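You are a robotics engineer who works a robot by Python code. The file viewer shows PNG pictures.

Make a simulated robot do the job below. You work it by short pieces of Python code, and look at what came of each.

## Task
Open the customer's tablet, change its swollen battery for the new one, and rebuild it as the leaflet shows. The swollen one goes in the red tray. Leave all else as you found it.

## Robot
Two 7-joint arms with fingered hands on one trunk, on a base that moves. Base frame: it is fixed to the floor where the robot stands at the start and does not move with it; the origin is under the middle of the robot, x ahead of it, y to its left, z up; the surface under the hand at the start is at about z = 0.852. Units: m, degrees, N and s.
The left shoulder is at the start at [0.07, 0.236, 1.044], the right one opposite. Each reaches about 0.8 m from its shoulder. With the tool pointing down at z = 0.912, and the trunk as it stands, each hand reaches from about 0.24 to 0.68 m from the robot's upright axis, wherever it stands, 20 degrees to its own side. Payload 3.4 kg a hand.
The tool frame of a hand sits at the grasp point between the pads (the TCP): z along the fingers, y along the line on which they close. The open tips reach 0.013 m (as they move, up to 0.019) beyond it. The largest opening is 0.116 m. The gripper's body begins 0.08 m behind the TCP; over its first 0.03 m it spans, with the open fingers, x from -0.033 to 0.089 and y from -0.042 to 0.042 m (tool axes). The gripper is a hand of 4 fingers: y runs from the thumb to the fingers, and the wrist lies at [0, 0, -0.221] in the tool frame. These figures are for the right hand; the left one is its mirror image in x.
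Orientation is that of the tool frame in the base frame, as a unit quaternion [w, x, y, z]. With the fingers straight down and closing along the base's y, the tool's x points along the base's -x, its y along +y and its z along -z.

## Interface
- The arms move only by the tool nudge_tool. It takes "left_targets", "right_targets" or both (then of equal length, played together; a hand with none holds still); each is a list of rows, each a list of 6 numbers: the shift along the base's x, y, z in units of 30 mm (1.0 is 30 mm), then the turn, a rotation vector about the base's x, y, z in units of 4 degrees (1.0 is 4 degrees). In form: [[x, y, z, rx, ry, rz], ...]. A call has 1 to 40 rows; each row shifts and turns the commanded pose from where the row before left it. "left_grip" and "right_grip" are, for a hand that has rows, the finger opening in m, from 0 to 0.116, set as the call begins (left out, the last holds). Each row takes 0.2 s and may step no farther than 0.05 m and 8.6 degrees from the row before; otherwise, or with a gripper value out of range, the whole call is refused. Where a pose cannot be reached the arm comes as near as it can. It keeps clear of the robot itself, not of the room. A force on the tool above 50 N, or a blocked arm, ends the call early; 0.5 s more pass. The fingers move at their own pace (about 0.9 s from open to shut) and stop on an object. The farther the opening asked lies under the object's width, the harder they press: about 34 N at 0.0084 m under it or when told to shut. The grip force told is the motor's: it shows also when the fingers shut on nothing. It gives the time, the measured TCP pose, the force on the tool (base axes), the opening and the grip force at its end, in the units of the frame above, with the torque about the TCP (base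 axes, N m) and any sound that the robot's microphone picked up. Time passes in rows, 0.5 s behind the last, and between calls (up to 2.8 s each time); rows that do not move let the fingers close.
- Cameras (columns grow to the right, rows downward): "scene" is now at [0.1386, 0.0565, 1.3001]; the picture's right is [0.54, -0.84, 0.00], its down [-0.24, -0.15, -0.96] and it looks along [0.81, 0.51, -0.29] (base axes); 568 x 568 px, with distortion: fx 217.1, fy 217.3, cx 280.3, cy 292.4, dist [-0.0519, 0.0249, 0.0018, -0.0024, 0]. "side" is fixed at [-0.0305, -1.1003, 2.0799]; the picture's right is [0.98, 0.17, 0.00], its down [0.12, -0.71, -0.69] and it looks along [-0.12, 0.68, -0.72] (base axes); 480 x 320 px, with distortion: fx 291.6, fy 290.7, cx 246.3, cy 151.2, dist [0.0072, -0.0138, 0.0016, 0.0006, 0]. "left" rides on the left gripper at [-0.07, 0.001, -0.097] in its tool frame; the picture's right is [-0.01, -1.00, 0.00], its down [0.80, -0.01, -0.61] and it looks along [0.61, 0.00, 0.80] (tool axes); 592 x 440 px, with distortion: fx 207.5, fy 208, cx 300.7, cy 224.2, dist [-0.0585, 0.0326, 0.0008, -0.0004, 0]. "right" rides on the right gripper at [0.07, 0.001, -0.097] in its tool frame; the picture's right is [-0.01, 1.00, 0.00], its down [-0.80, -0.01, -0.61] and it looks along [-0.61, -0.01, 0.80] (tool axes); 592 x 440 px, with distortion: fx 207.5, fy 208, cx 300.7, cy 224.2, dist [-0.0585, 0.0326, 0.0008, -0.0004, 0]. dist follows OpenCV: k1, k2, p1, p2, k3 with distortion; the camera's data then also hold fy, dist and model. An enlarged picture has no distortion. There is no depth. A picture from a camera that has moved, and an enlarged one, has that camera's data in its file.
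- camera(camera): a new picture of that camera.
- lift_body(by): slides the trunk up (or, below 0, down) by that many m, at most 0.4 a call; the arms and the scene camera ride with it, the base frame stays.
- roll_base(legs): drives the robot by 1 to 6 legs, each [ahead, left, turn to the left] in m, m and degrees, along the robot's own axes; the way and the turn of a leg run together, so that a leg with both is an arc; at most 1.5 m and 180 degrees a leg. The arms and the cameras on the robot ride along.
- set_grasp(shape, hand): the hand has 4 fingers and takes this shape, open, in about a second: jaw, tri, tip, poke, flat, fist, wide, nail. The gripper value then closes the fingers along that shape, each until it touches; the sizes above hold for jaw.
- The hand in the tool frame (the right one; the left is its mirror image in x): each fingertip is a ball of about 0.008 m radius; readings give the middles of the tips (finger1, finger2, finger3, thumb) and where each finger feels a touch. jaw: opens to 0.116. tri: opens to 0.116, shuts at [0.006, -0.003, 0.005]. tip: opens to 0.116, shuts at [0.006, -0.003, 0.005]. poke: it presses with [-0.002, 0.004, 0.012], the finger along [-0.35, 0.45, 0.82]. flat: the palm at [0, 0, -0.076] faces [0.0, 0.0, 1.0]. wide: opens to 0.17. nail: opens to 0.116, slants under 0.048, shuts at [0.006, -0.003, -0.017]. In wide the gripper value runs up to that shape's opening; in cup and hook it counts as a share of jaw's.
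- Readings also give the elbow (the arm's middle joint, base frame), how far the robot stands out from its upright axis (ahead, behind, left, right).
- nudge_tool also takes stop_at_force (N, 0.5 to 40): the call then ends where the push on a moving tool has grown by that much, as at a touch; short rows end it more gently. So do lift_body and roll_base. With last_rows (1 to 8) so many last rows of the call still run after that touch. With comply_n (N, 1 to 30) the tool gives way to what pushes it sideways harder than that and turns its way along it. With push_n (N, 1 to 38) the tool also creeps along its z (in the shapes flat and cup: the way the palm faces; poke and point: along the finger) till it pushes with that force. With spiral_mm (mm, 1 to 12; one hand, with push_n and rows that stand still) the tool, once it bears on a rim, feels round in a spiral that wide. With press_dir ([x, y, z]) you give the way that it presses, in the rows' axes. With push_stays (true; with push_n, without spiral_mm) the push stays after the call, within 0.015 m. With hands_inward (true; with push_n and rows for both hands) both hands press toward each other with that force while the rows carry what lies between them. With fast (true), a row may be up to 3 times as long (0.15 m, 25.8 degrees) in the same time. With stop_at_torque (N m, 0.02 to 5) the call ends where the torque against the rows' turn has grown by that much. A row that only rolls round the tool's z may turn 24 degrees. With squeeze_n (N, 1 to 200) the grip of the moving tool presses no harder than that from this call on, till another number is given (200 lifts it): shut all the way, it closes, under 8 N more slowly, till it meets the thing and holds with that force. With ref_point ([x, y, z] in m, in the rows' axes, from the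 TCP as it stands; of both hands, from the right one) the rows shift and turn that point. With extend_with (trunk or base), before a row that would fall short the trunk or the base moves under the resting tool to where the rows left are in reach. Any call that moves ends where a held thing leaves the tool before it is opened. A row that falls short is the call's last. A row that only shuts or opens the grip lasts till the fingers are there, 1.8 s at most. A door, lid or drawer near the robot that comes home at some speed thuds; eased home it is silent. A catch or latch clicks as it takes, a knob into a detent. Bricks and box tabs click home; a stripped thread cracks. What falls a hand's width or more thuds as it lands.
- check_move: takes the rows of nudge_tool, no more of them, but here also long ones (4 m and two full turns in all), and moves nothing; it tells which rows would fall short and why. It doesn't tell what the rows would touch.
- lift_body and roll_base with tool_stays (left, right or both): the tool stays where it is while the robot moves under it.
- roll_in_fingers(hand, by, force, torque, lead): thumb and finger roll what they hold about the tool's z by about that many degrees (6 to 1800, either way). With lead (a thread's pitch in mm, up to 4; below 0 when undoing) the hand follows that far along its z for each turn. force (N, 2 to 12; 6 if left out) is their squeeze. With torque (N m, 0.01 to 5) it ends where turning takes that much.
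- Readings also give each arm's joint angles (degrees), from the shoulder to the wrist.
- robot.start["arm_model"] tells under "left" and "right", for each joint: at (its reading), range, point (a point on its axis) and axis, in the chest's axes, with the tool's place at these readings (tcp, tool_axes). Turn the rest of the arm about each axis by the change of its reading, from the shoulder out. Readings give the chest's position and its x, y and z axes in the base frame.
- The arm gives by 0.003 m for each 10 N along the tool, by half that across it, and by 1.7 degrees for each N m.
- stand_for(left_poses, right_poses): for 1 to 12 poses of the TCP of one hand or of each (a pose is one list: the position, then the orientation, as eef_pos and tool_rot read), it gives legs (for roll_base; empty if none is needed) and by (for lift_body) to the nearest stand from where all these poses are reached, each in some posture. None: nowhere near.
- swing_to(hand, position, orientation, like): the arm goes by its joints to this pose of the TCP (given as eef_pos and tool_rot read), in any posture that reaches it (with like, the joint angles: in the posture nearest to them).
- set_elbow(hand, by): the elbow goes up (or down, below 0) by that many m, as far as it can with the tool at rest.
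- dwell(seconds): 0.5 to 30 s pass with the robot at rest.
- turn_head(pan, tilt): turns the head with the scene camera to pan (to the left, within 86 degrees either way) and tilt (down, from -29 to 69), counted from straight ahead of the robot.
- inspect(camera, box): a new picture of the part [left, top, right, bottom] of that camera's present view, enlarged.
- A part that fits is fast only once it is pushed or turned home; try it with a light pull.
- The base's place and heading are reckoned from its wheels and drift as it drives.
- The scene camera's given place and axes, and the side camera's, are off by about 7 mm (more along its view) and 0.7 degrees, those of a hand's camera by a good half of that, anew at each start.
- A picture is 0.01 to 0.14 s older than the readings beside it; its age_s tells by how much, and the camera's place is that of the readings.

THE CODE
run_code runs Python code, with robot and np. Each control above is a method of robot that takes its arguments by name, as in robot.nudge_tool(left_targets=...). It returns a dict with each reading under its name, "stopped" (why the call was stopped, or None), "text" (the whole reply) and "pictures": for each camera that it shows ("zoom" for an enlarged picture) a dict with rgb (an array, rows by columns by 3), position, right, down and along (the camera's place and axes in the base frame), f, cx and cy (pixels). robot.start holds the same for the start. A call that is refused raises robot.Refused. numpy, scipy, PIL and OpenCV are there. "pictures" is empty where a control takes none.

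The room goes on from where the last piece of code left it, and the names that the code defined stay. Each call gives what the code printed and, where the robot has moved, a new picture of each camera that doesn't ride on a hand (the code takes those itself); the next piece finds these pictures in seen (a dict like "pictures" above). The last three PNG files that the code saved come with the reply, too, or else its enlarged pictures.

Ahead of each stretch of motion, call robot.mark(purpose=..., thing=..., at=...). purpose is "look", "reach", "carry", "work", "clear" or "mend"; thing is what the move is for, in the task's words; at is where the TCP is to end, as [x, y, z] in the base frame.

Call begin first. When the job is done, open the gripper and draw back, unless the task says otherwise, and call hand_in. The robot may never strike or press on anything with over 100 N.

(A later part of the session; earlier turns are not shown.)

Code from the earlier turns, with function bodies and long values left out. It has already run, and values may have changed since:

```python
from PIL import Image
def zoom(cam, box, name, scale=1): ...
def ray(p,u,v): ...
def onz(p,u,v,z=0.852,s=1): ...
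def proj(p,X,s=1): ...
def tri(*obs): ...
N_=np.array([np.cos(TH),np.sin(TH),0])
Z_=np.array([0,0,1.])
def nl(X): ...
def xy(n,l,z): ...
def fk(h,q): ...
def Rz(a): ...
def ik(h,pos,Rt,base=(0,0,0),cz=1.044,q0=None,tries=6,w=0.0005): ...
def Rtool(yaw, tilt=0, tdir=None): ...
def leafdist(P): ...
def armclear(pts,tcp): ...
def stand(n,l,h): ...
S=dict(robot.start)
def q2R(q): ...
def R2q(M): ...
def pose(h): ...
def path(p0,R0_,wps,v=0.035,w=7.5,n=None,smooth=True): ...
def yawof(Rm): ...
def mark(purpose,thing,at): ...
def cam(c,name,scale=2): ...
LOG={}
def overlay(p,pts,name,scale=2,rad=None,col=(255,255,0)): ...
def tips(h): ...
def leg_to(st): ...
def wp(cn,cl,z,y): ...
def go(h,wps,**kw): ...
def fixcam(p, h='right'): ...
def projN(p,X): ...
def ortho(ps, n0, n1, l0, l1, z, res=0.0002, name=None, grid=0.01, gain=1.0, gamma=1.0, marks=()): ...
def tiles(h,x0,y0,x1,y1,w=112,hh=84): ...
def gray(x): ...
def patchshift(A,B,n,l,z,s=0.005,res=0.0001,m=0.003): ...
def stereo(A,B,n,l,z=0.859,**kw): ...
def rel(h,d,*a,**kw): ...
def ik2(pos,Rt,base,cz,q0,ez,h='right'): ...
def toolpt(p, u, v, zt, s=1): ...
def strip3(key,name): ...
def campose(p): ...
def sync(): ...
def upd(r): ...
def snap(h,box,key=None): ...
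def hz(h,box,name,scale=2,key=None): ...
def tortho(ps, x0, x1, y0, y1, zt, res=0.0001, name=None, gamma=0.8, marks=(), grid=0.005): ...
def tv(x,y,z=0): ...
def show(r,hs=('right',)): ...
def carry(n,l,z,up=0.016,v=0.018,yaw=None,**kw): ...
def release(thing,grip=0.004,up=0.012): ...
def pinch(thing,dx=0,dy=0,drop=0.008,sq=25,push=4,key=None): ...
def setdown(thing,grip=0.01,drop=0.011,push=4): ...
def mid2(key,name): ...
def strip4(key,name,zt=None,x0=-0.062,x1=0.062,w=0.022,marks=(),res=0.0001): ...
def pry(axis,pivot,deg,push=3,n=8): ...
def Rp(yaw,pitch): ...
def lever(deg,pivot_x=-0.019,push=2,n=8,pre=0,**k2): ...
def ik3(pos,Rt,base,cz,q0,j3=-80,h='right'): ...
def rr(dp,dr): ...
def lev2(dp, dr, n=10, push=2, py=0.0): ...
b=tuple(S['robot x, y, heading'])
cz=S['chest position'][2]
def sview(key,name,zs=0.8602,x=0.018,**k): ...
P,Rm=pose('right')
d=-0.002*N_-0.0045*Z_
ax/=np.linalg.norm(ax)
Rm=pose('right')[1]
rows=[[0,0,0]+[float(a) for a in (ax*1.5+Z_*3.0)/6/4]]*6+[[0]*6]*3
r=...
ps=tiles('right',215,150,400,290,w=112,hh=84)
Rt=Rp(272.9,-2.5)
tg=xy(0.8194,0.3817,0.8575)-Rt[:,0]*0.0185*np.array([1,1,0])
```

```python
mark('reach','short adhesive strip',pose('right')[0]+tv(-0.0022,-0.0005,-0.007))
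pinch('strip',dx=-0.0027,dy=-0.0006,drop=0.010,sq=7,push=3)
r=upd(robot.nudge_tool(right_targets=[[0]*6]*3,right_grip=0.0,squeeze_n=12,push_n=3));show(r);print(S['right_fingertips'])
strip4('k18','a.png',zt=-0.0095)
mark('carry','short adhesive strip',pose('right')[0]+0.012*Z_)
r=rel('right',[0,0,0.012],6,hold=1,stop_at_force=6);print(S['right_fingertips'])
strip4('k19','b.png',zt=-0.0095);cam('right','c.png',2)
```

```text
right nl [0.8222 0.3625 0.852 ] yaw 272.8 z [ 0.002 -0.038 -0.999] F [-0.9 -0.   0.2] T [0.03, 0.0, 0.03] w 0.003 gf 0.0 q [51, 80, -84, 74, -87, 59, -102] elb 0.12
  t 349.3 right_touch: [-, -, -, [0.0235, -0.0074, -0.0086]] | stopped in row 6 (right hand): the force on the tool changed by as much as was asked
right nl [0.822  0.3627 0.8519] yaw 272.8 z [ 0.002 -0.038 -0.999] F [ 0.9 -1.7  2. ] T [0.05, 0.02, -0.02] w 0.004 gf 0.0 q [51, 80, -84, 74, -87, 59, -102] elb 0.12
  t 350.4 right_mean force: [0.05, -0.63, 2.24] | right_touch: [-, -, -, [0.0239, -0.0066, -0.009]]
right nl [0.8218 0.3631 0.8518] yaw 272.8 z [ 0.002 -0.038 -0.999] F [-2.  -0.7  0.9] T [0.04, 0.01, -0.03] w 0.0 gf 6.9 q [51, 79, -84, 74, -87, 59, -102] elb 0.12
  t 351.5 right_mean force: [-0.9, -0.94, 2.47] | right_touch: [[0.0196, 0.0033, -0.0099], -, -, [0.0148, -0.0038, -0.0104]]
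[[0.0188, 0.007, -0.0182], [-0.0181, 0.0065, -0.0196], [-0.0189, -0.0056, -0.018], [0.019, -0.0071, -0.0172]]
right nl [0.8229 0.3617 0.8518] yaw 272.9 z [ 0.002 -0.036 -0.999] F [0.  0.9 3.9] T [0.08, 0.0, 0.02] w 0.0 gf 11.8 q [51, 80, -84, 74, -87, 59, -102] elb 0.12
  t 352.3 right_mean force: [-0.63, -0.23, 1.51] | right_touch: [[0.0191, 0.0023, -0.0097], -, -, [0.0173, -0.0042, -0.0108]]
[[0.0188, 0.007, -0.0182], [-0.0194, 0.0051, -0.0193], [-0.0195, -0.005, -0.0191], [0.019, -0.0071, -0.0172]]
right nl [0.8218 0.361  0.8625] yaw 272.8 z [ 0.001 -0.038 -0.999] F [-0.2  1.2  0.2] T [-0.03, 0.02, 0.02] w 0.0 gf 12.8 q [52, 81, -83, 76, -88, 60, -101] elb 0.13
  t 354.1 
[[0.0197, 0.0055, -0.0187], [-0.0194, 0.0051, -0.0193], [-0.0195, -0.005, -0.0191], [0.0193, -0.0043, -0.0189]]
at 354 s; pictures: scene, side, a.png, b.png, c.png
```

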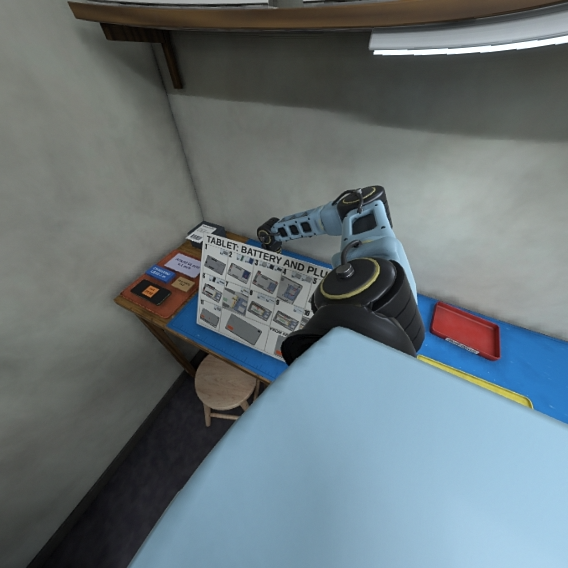

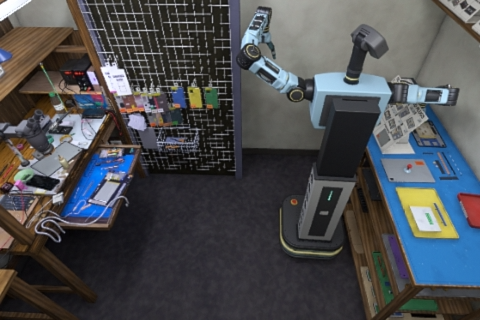

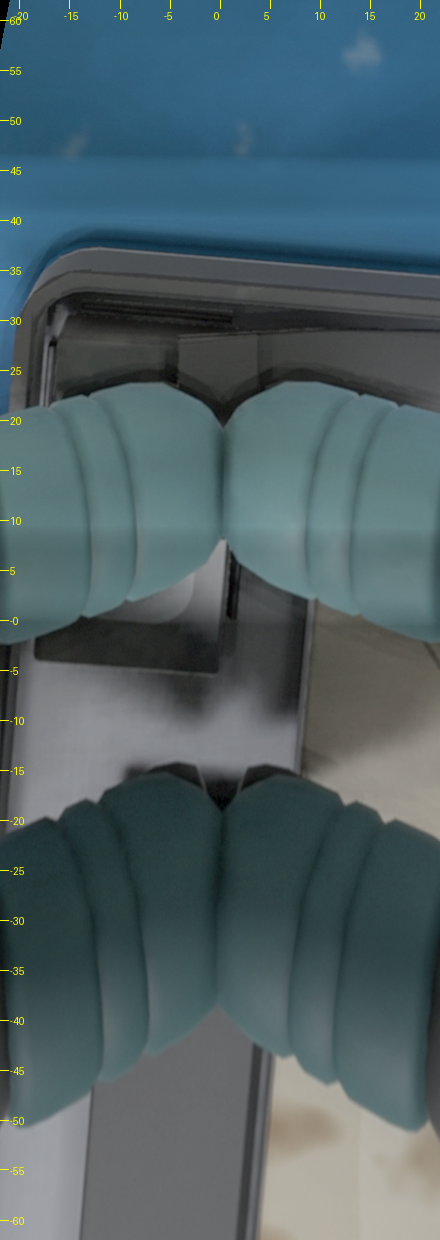

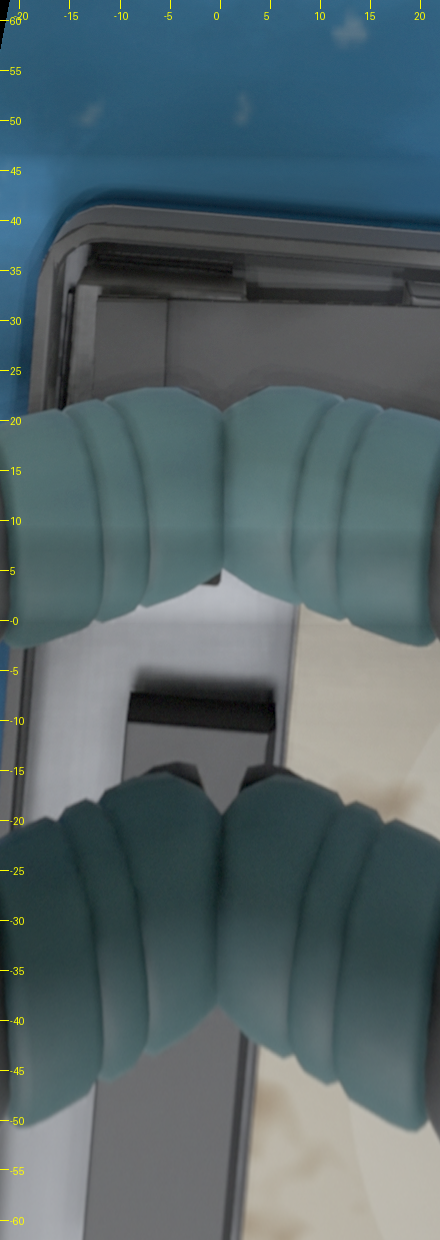

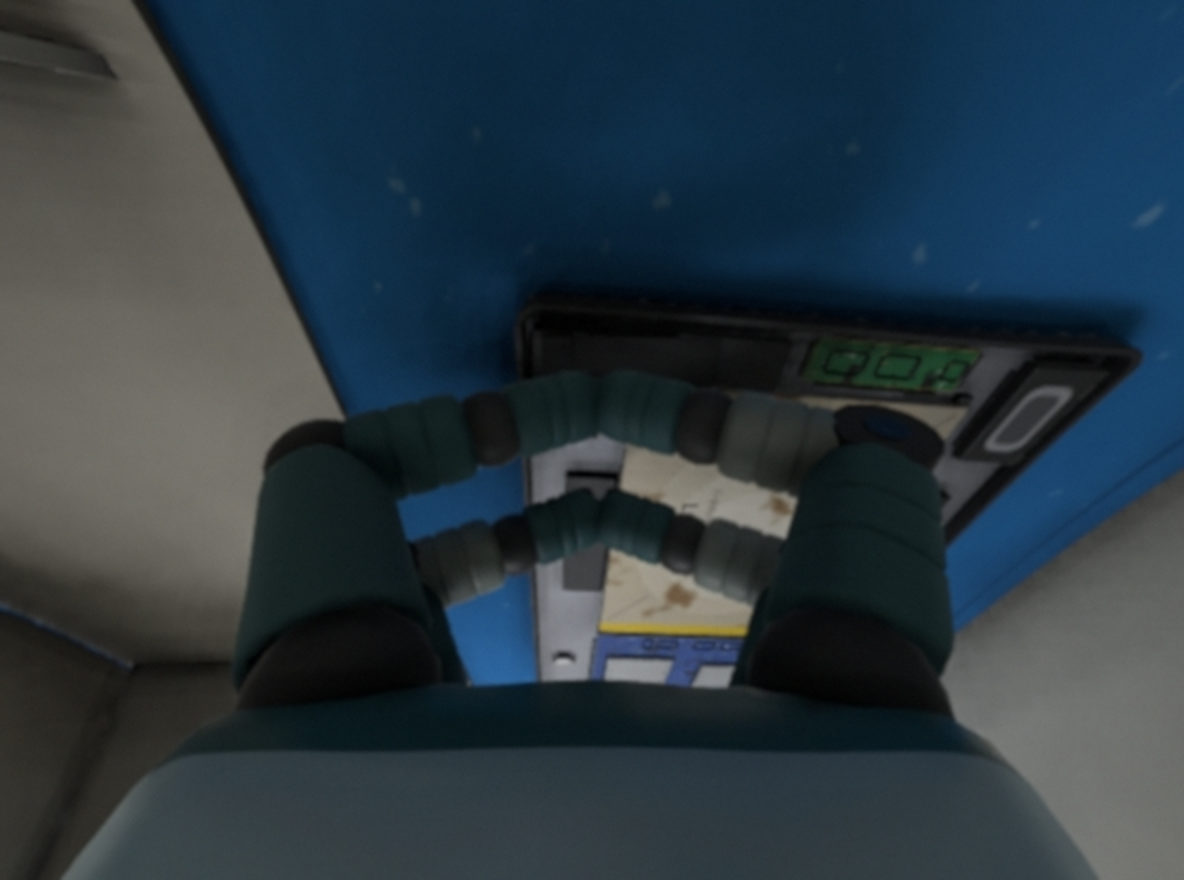

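```python
ps=tiles('right',235,140,400,230,w=112,hh=84);LOG['k20']=ps
ortho(ps,0.79,0.89,0.36,0.405,0.8605,0.0001,'a.png',gamma=0.5,grid=0.005);0
```

```text
at 354 s; pictures: a.png
```

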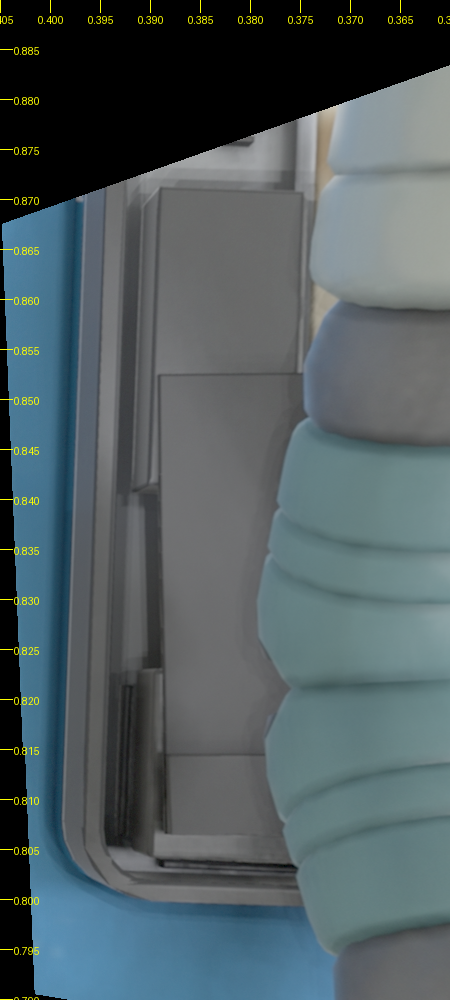

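```python
Rt=Rp(180.8,-5.5);tg=xy(0.8106-0.0185,0.3785,0.860)
er,q,pts=ik3(tg-0.007*Z_,Rt,b,cz,[54,80,-87,73,-88,60,-10],-87);print(er,'clr %.3f'%armclear(pts,tg))
mark('mend','short adhesive strip',tg)
go('right',[(xy(0.810,0.370,0.866),Rp(230,-5)),(tg,Rt)],v=0.02,grip=0.0145,hold=2,squeeze_n=7);print(S['right_fingertips'])
sview('k21','a.png');cam('right','b.png',2)
```

```text
8.296976175991313e-15 clr 0.077
right nl [0.7925 0.3809 0.8603] yaw 180.8 z [-0.097 -0.001 -0.995] F [-0.3  0.6 -0.5] T [-0.02, 0.01, 0.01] w 0.0148 gf 0.1 q [50, 79, -80, 75, -83, 60, -11] elb 0.12
  t 357.7 right_mean force: [-0.27, -0.22, -0.1]
[[0.0184, 0.0149, -0.0166], [-0.0192, 0.0152, -0.0174], [-0.0198, -0.0147, -0.0178], [0.0191, -0.0148, -0.0171]]
at 358 s; pictures: scene, side, a.png, b.png
```

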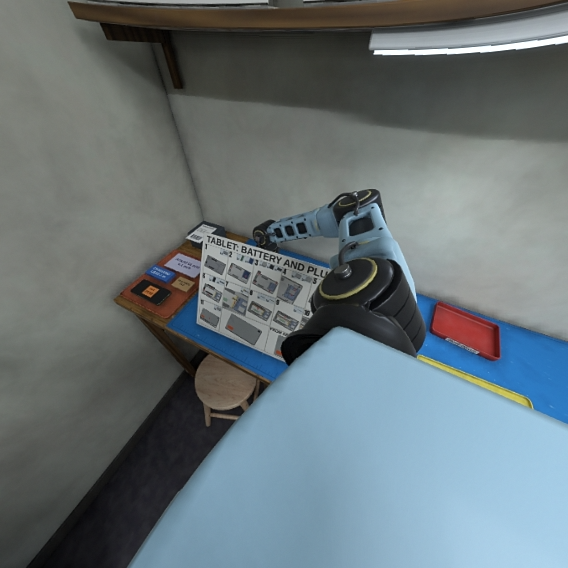

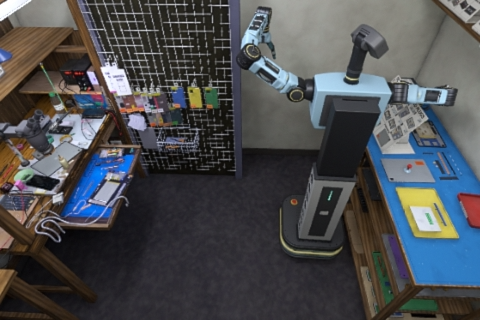

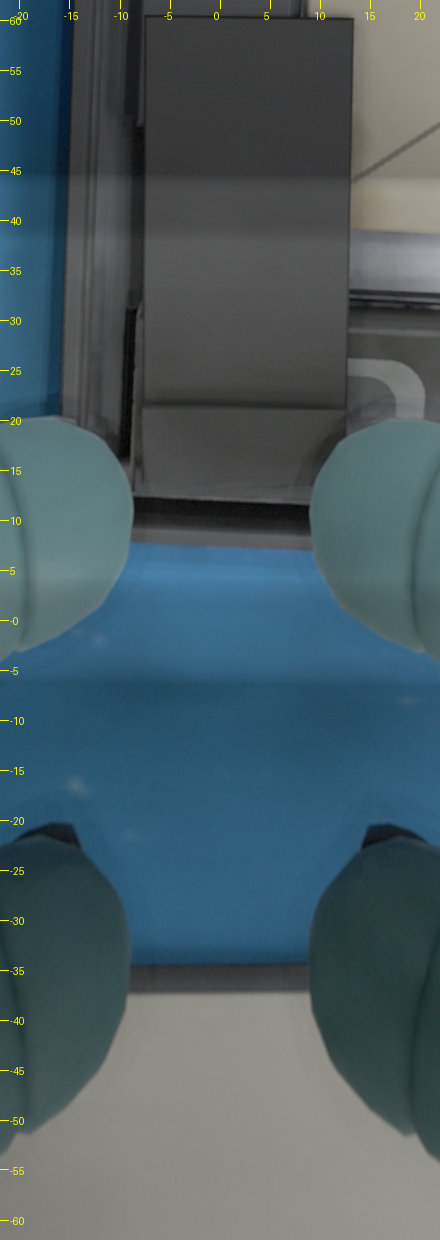

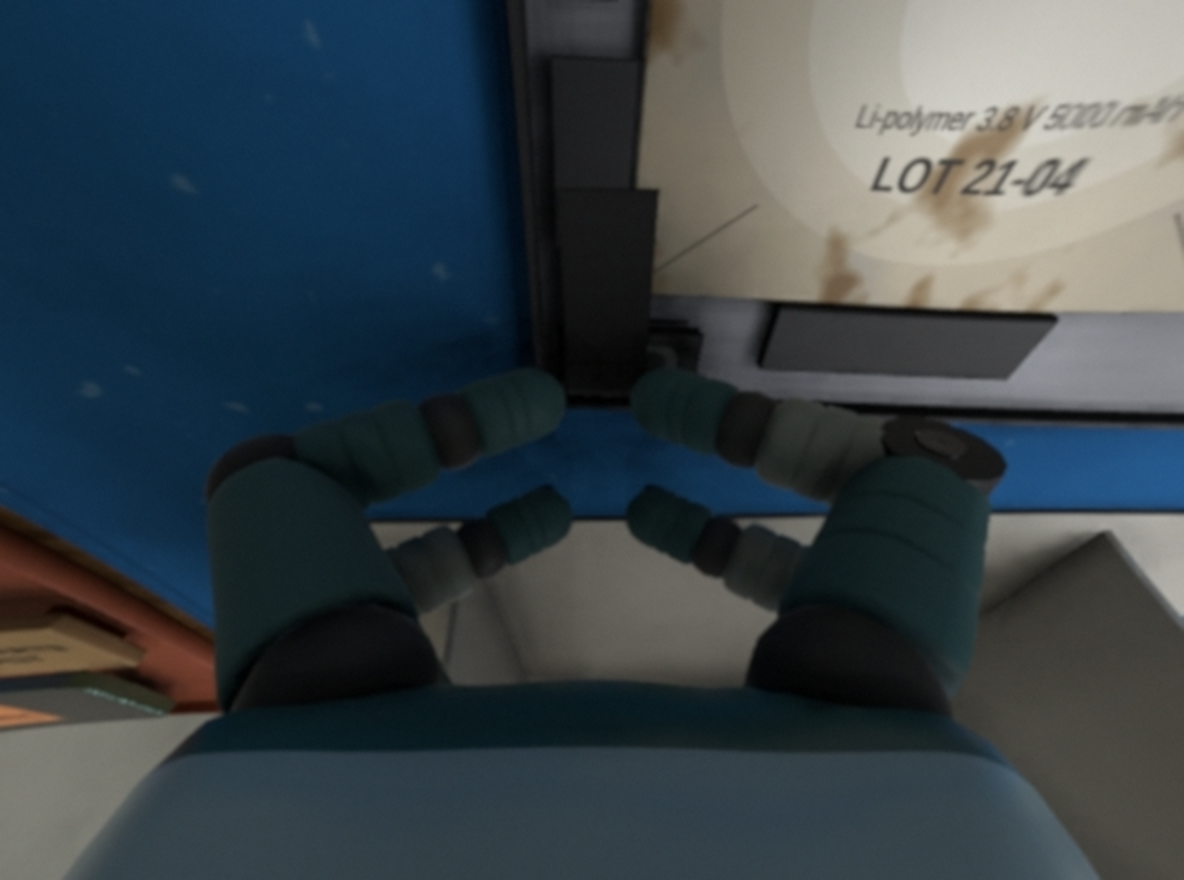

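```python
mark('reach','short adhesive strip',pose('right')[0]+tv(-0.001,0.0027,-0.007))
rel('right',tv(-0.001,0.0027,-0.003),2)
pinch('strip',drop=0.008,sq=7,push=4)
r=upd(robot.nudge_tool(right_targets=[[0]*6]*3,right_grip=0.0,squeeze_n=11,push_n=4));show(r);print(S['right_fingertips'])
strip4('k22','a.png',zt=-0.0095)
mark('carry','short adhesive strip',pose('right')[0]+0.012*Z_)
r=rel('right',[0,0,0.012],6,hold=1,stop_at_force=7);print(S['right_fingertips'])
strip4('k23','b.png',zt=-0.0095);cam('right','c.png',2)
```

```text
right nl [0.7919 0.3778 0.8561] yaw 181.0 z [-0.094 -0.001 -0.996] F [ 0.1 -0.2 -0.1] T [0.04, -0.02, -0.01] w 0.0148 gf 0.1 q [49, 79, -80, 75, -83, 59, -11] elb 0.12
  t 358.6 
right nl [0.7917 0.3781 0.8541] yaw 180.8 z [-0.094 -0.002 -0.996] F [ 0.3 -0.   0.9] T [-0.01, 0.01, 0.01] w 0.0149 gf 0.1 q [49, 79, -80, 75, -83, 59, -11] elb 0.12
  t 360.1 right_touch: [[0.0231, 0.0132, -0.0089], -, -, -] | stopped in row 5 (right hand): the force on the tool changed by as much as was asked
right nl [0.7912 0.3781 0.8533] yaw 180.8 z [-0.092 -0.001 -0.996] F [-0.8 -1.4  3.6] T [-0.01, -0.06, -0.04] w 0.0144 gf 0.1 q [49, 79, -80, 75, -83, 59, -11] elb 0.12
  t 361.0 right_mean force: [0.42, -0.74, 2.99] | right_touch: [[0.023, 0.0118, -0.0083], -, -, -]
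right nl [0.791  0.3782 0.8532] yaw 180.8 z [-0.093 -0.001 -0.996] F [-0.4 -2.2  2.1] T [0.02, -0.05, -0.06] w 0.0081 gf 7.1 q [49, 79, -80, 75, -83, 59, -11] elb 0.12
  t 362.1 right_mean force: [0.7, -1.48, 3.12] | right_touch: [[0.0212, 0.009, -0.0082], -, -, [0.0177, -0.0115, -0.0085]]
[[0.0192, 0.0113, -0.0179], [-0.0182, 0.0066, -0.0194], [-0.0189, -0.0074, -0.0192], [0.0191, -0.0148, -0.0171]]
right nl [0.7909 0.3786 0.8529] yaw 180.8 z [-0.092 -0.    -0.996] F [ 0.9 -0.1  3.4] T [0.03, -0.06, -0.03] w 0.0074 gf 10.8 q [49, 79, -80, 75, -83, 59, -11] elb 0.12
  t 362.9 right_mean force: [0.4, -0.2, 3.23] | right_touch: [[0.0198, 0.0075, -0.0091], -, -, [0.0195, -0.0113, -0.0091]]
[[0.0197, 0.0106, -0.0183], [-0.0188, 0.0065, -0.0193], [-0.0182, -0.0057, -0.0191], [0.0189, -0.0141, -0.0177]]
right nl [0.7922 0.3777 0.8626] yaw 180.8 z [-0.095  0.001 -0.996] F [-0.5 -0.5 -0.1] T [0.01, -0.01, 0.0] w 0.0071 gf 10.8 q [49, 80, -80, 76, -83, 60, -11] elb 0.12
  t 364.7 right_touch: [[0.0215, 0.0081, -0.0084], -, -, [0.0214, -0.0121, -0.0099]]
[[0.0197, 0.0106, -0.0183], [-0.0188, 0.0065, -0.0193], [-0.0182, -0.0057, -0.0191], [0.0189, -0.0141, -0.0177]]
at 365 s; pictures: scene, side, a.png, b.png, c.png
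```

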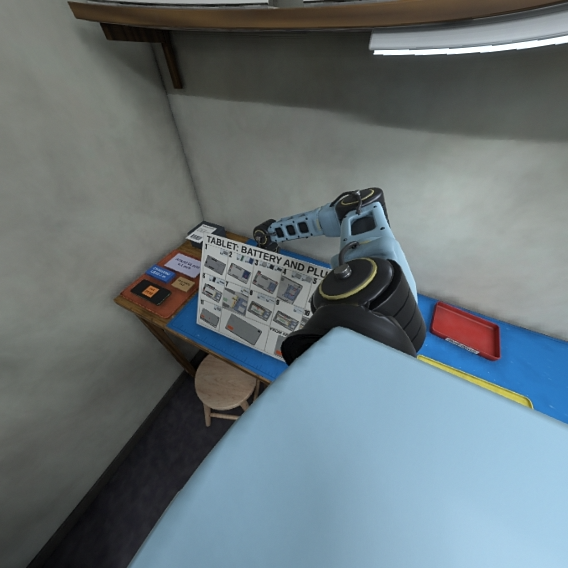

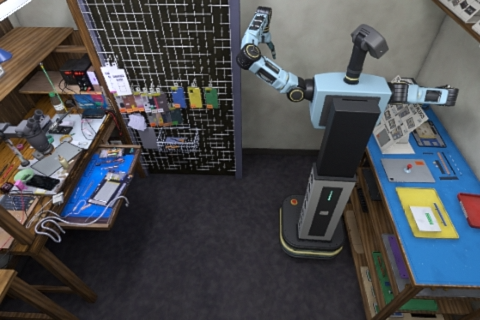

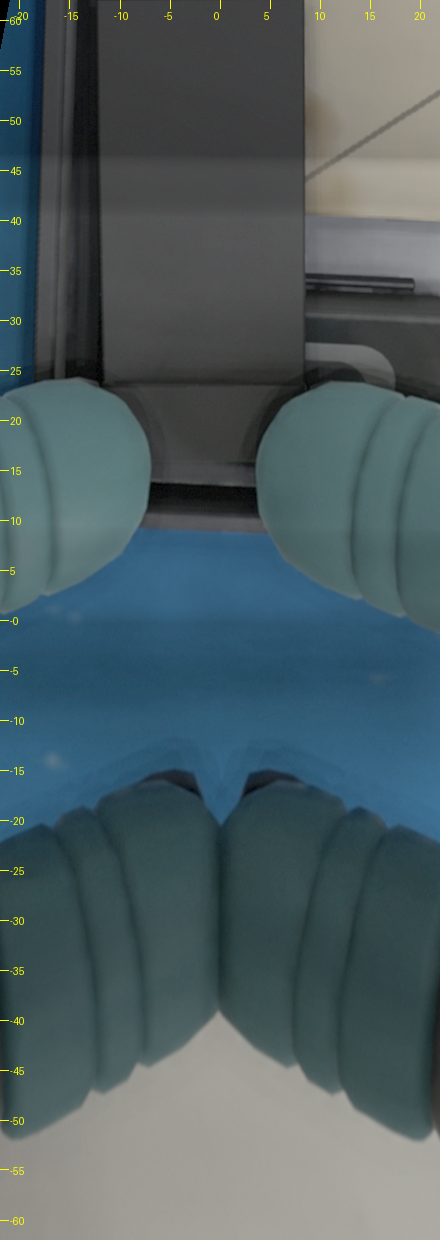

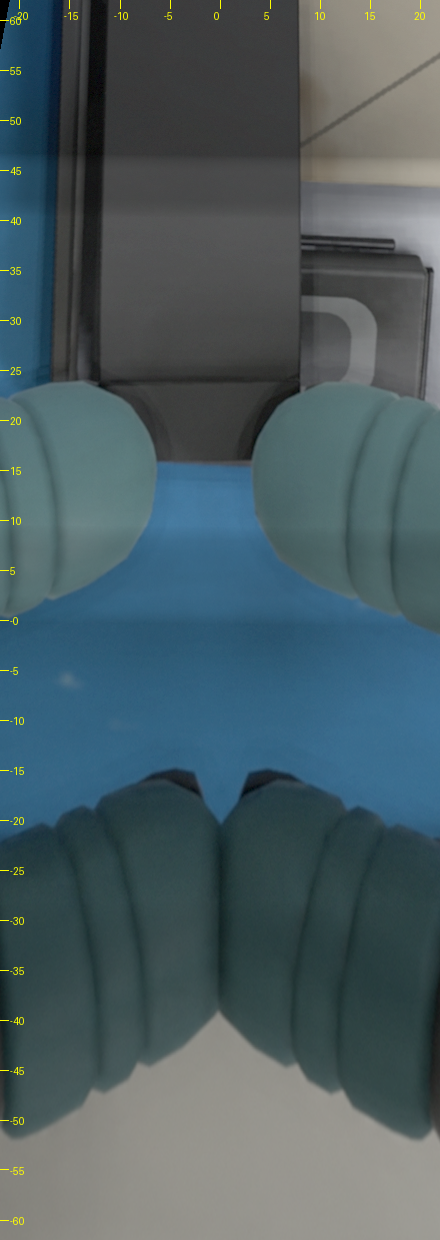

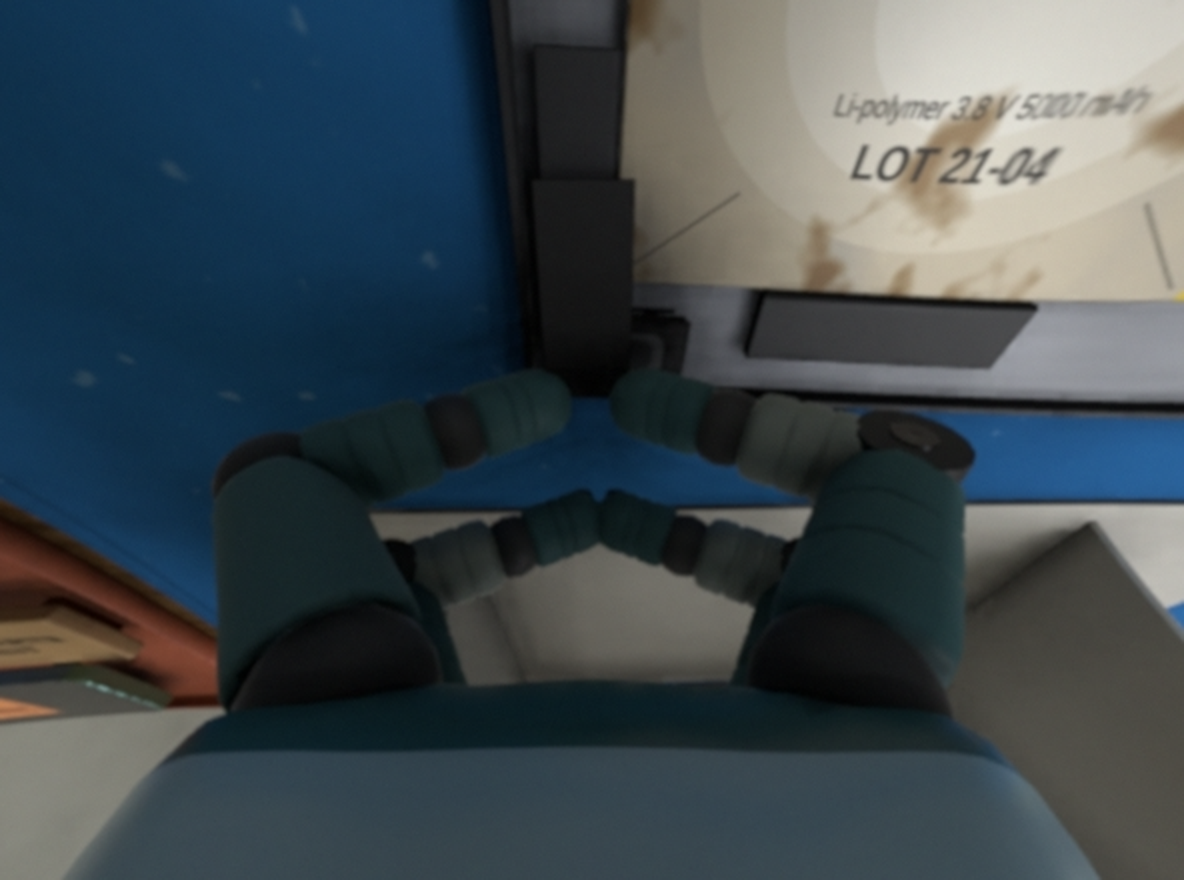

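```python
SS_PARK=xy(0.8175,-0.127,0.8465)
mark('carry','short adhesive strip',SS_PARK)
Rt=Rp(180.8,-3.5)
go('right',[(xy(0.81,0.36,0.893),Rp(180.8,-4)),(xy(0.84,0.15,0.895),Rt),(xy(0.83,-0.08,0.89),Rt),(xy(0.822,-0.125,0.875),Rt),(xy(0.8175,-0.127,0.855),Rt)],v=0.017,w=2,hold=1);print(S['right_fingertips'])
cam('right','b.png',2)
```

```text
right nl [ 0.816  -0.1267  0.8553] yaw 180.7 z [-0.059 -0.002 -0.998] F [-0.6 -1.4  0.2] T [-0.01, 0.02, 0.01] w 0.007 gf 11.5 q [67, 138, -141, 90, -52, 31, -84] elb 0.30
  t 373.4 right_touch: [[0.02, 0.0082, -0.0089], -, -, [0.0192, -0.0116, -0.0099]]
[[0.0197, 0.0106, -0.0183], [-0.0188, 0.0065, -0.0193], [-0.0182, -0.0057, -0.0191], [0.0189, -0.0141, -0.0177]]
at 373 s; pictures: scene, side, b.png
```

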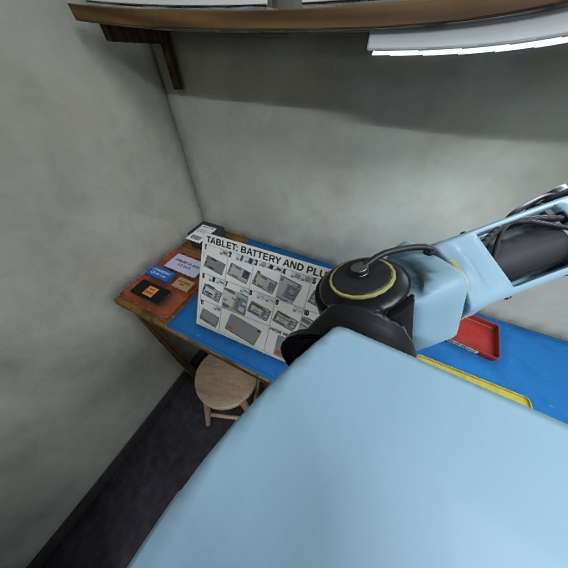

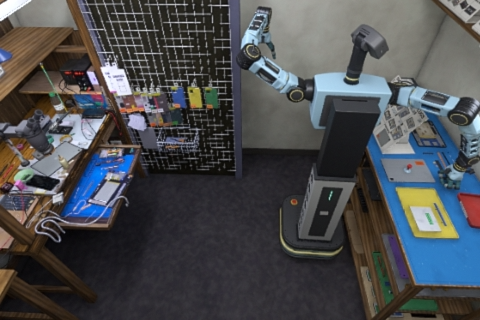

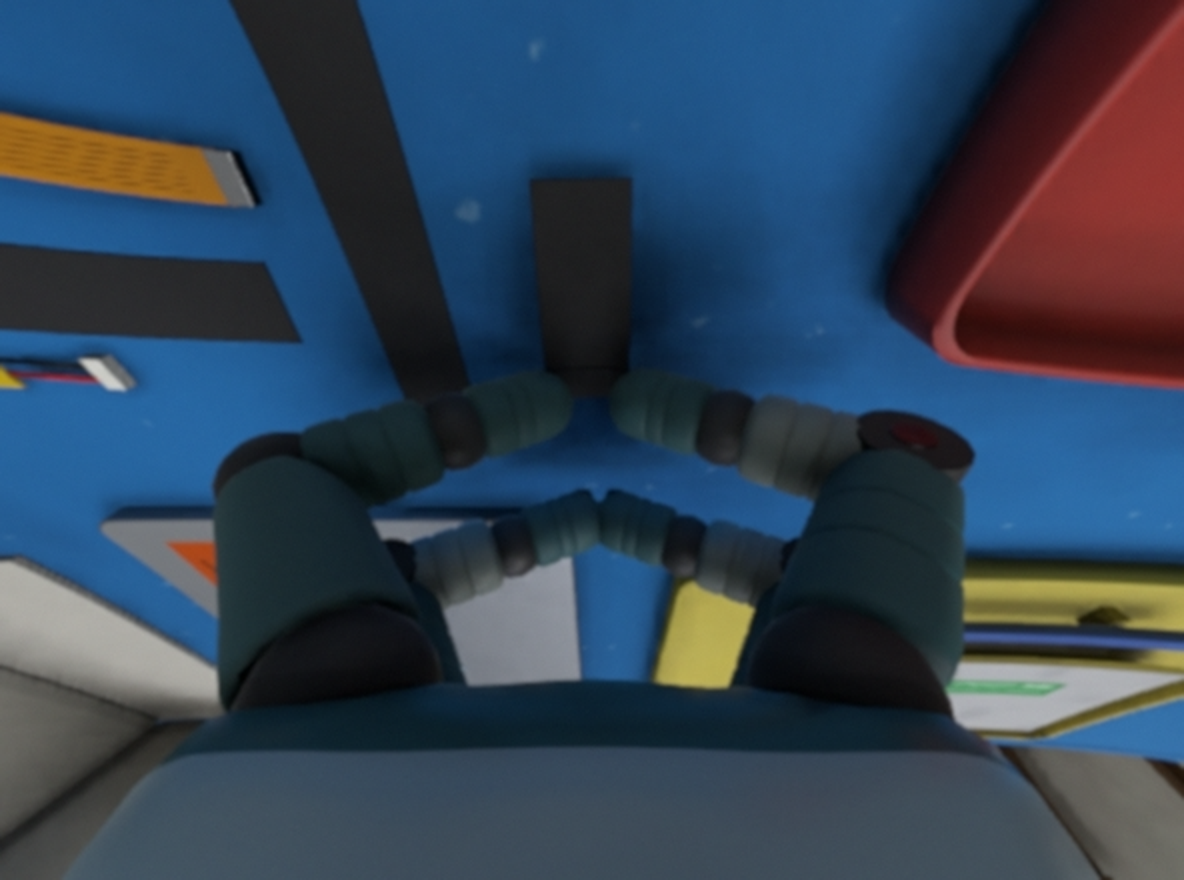

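```python
SS_PARKP=setdown('short adhesive strip',grip=0.016,drop=0.013,push=3)
r=rel('right',[0,0,0.008],2)
sview('k24','a.png',zs=0.854);cam('right','b.png',2)
p=zoom('side',[395,165,480,225],'c.png',2)
```

```text
right nl [ 0.817  -0.1257  0.8464] yaw 180.7 z [-0.058 -0.001 -0.998] F [-0.7  0.1  0.4] T [0.02, 0.02, 0.0] w 0.007 gf 10.9 q [69, 137, -143, 88, -52, 30, -84] elb 0.30
  t 375.5 right_touch: [[0.0185, 0.0078, -0.0091], -, -, [0.0186, -0.0118, -0.0101]] | stopped in row 8 (right hand): the force on the tool changed by as much as was asked
right nl [ 0.8172 -0.127   0.8453] yaw 180.7 z [-0.056 -0.003 -0.998] F [0.5 0.1 1.9] T [-0.01, -0.05, -0.02] w 0.007 gf 10.9 q [69, 137, -143, 88, -52, 30, -84] elb 0.30
  t 376.5 right_mean force: [0.24, 0.42, 1.04] | right_touch: [[0.0208, 0.0066, -0.0098], -, -, [0.0178, -0.0124, -0.0105]]
right nl [ 0.8167 -0.1273  0.8448] yaw 180.7 z [-0.057 -0.001 -0.998] F [-0.5 -3.3  3.2] T [0.09, -0.06, -0.07] w 0.0158 gf 0.0 q [69, 137, -143, 88, -52, 30, -84] elb 0.29
  t 377.8 right_mean force: [0.44, -2.15, 1.95] | right_touch: [[0.0225, 0.0135, -0.0085], -, -, [0.0202, -0.0136, -0.0099]]
right nl [ 0.8164 -0.1255  0.8521] yaw 180.7 z [-0.058 -0.002 -0.998] F [-0.   0.4 -0.6] T [0.01, -0.02, -0.01] w 0.0158 gf 0.1 q [67, 138, -142, 89, -51, 31, -84] elb 0.30
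  t 378.7
at 379 s; pictures: scene, side, a.png, b.png, c.png
```

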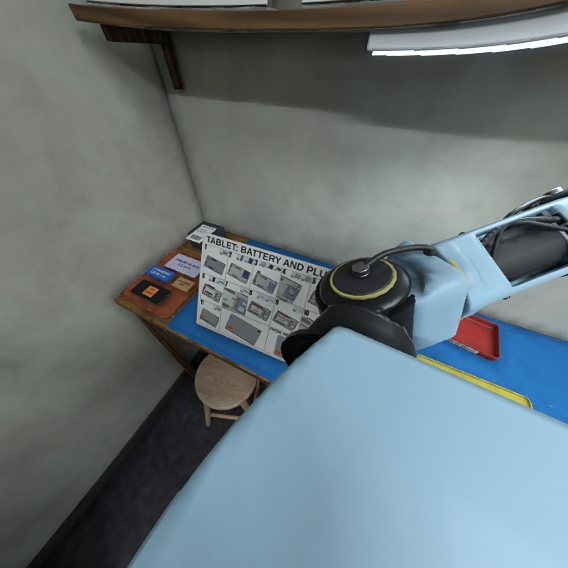

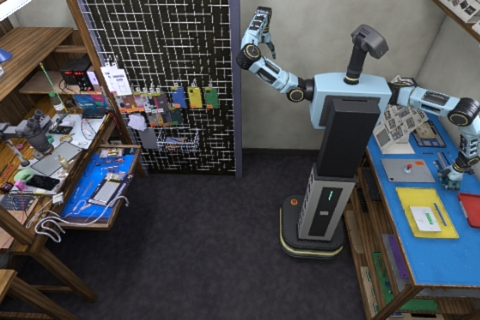

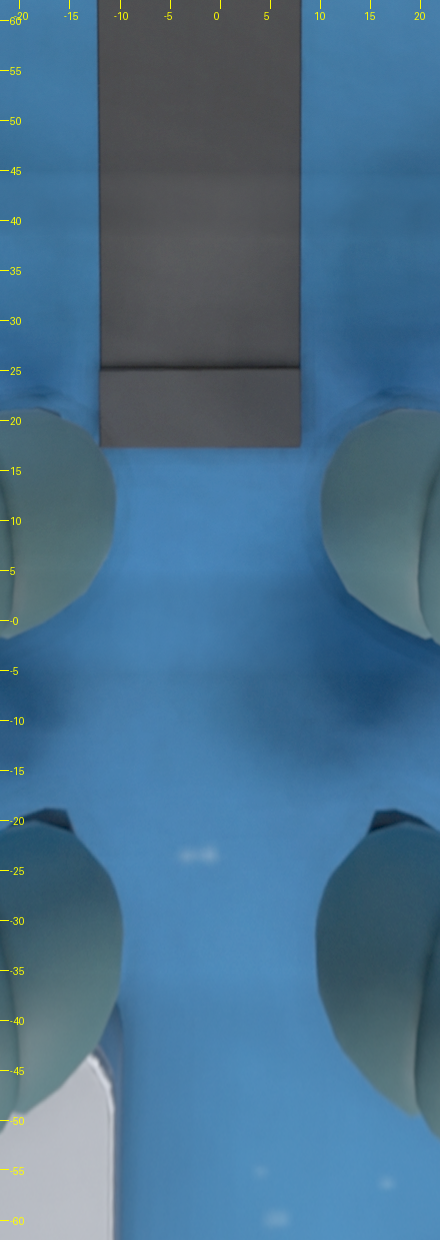

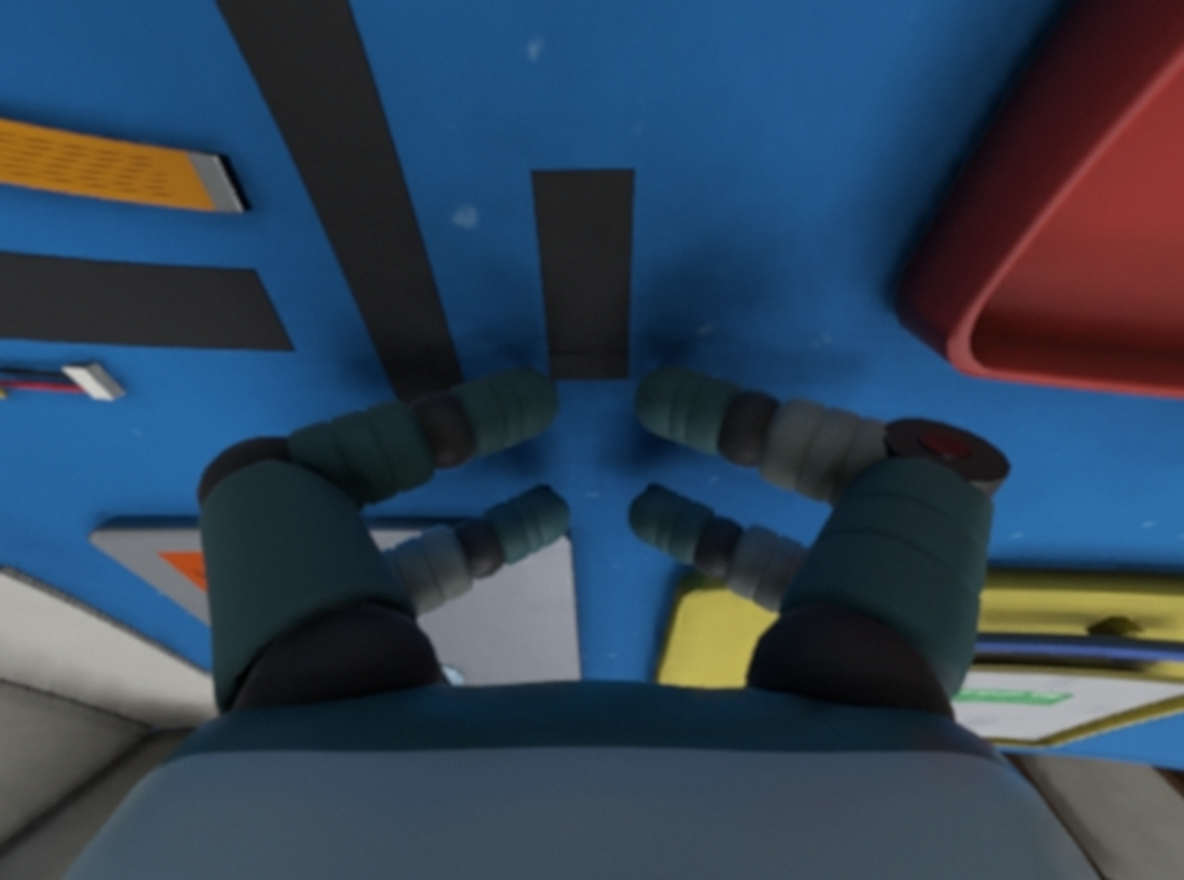

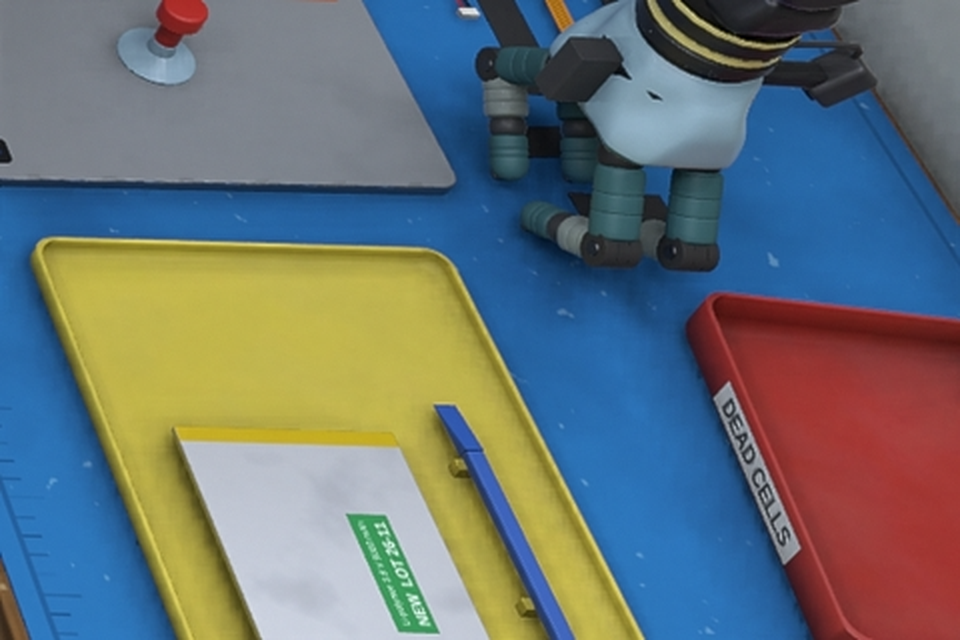

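```python
SS_TAB=(0.8378,-0.1235)
ps=[snap('side',b_) for b_ in ([440,180,480,230],[395,185,455,245],[420,195,480,245])]
ortho(ps,0.52,1.03,-0.50,-0.12,0.873,0.0005,'a.png',grid=0.02,gamma=0.8)
p=snap('scene',[420,290,520,370]);Image.fromarray(p['rgb']).save('b.png')
pr=tiles('right',430,0,592,220,w=162,hh=120)
ortho(pr,0.80,1.03,-0.42,-0.16,0.873,0.0003,'c.png',grid=0.02,gamma=0.8);0
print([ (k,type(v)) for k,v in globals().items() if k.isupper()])
```

```text
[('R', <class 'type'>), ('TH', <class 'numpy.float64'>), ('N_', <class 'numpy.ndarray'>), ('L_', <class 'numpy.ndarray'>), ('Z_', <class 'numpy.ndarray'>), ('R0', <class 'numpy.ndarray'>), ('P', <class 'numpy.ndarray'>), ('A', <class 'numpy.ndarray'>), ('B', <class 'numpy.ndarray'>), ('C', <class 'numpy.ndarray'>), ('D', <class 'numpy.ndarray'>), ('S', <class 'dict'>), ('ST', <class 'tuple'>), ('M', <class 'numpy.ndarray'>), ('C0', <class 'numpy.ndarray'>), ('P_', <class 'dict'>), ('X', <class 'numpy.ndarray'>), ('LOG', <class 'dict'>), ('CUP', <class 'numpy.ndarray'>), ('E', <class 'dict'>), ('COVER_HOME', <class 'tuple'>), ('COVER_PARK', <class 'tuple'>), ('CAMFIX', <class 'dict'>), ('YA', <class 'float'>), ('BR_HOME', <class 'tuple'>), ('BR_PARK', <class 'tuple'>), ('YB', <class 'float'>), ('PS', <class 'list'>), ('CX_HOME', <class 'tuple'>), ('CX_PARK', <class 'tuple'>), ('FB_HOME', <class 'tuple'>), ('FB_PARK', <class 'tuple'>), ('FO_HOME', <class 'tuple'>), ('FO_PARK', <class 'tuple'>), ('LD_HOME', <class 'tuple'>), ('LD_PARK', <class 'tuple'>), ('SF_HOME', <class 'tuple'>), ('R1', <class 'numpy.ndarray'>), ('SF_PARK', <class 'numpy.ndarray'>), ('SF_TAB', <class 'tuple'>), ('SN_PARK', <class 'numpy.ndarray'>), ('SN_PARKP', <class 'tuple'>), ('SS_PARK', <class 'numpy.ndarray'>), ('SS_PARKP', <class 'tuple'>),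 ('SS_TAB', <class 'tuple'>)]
at 379 s; pictures: a.png, b.png, c.png
```

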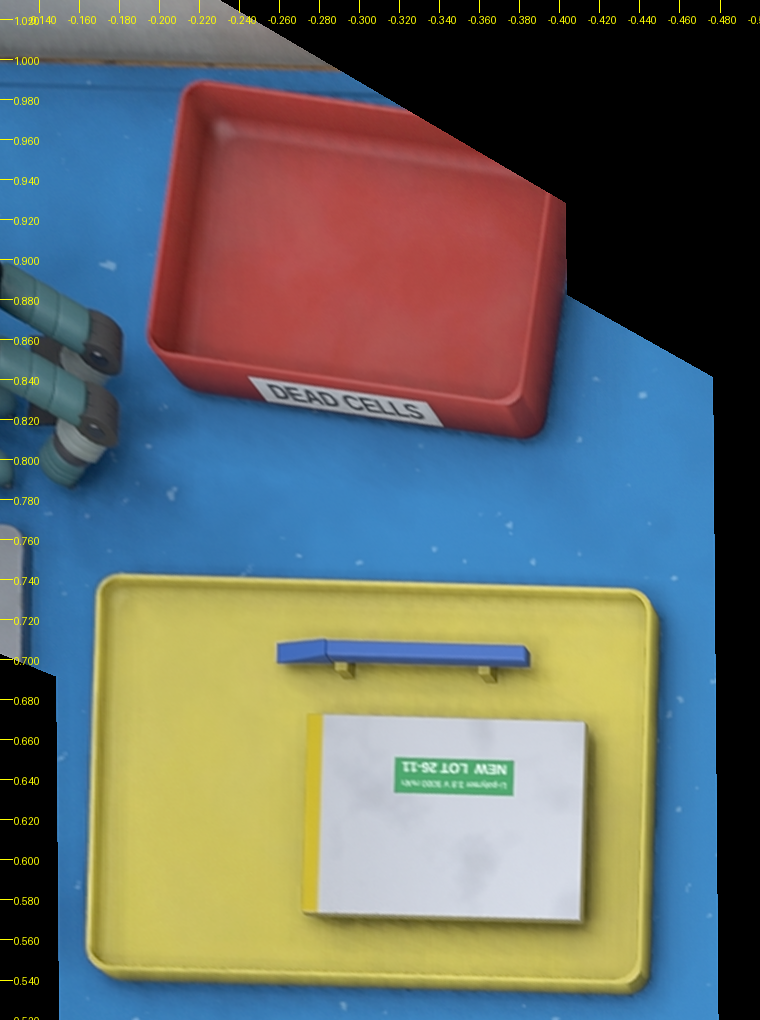

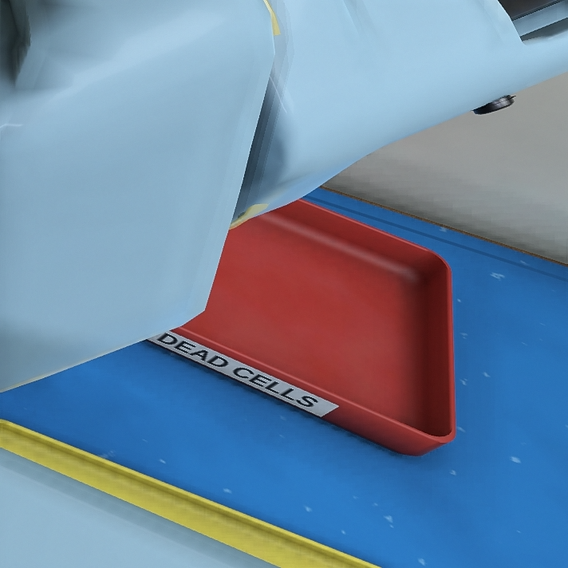

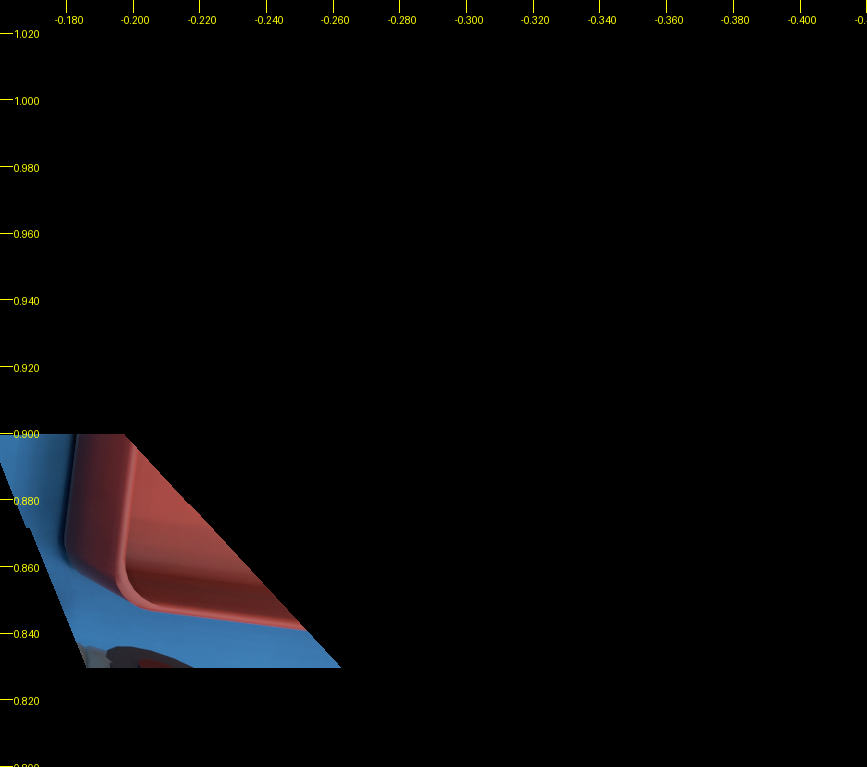

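```python
Rt=Rp(268.8,-6);tg=xy(0.877,0.238,0.905)
mark('reach','swollen battery',xy(0.877,0.238,0.87))
go('right',[(xy(0.825,-0.10,0.895),Rp(186,-3.5)),(xy(0.865,0.12,0.915),Rp(240,-5)),(tg,Rt)],v=0.034,hold=1)
r=upd(robot.set_grasp(shape='jaw',hand='right'));show(r);print(S['right_fingertips'])
cam('right','b.png',2)
ps=tiles('right',100,20,500,340,w=150,hh=112);LOG['B1']=ps
ortho(ps,0.785,0.97,0.19,0.41,0.8596,0.0002,'a.png',gamma=0.7);0
```

```text
right nl [0.8761 0.2372 0.9048] yaw 268.9 z [-0.001 -0.107 -0.994] F [-0.7  0.  -0.1] T [-0.01, 0.04, 0.0] w 0.0158 gf 0.1 q [44, 101, -84, 85, -79, 58, -110] elb 0.19
  t 382.7 
right nl [0.8767 0.2358 0.9053] yaw 268.9 z [-0.001 -0.106 -0.994] F [ 0.   0.  -0.2] T [0.02, 0.04, -0.01] w 0.1146 gf 0.0 q [44, 101, -84, 85, -78, 58, -110] elb 0.20
  t 383.6 
[[0.0192, 0.0653, 0.0049], [-0.0197, 0.0648, 0.0047], [-0.0192, -0.0651, 0.0051], [0.0189, -0.0646, 0.0053]]
at 384 s; pictures: scene, side, b.png, a.png
```

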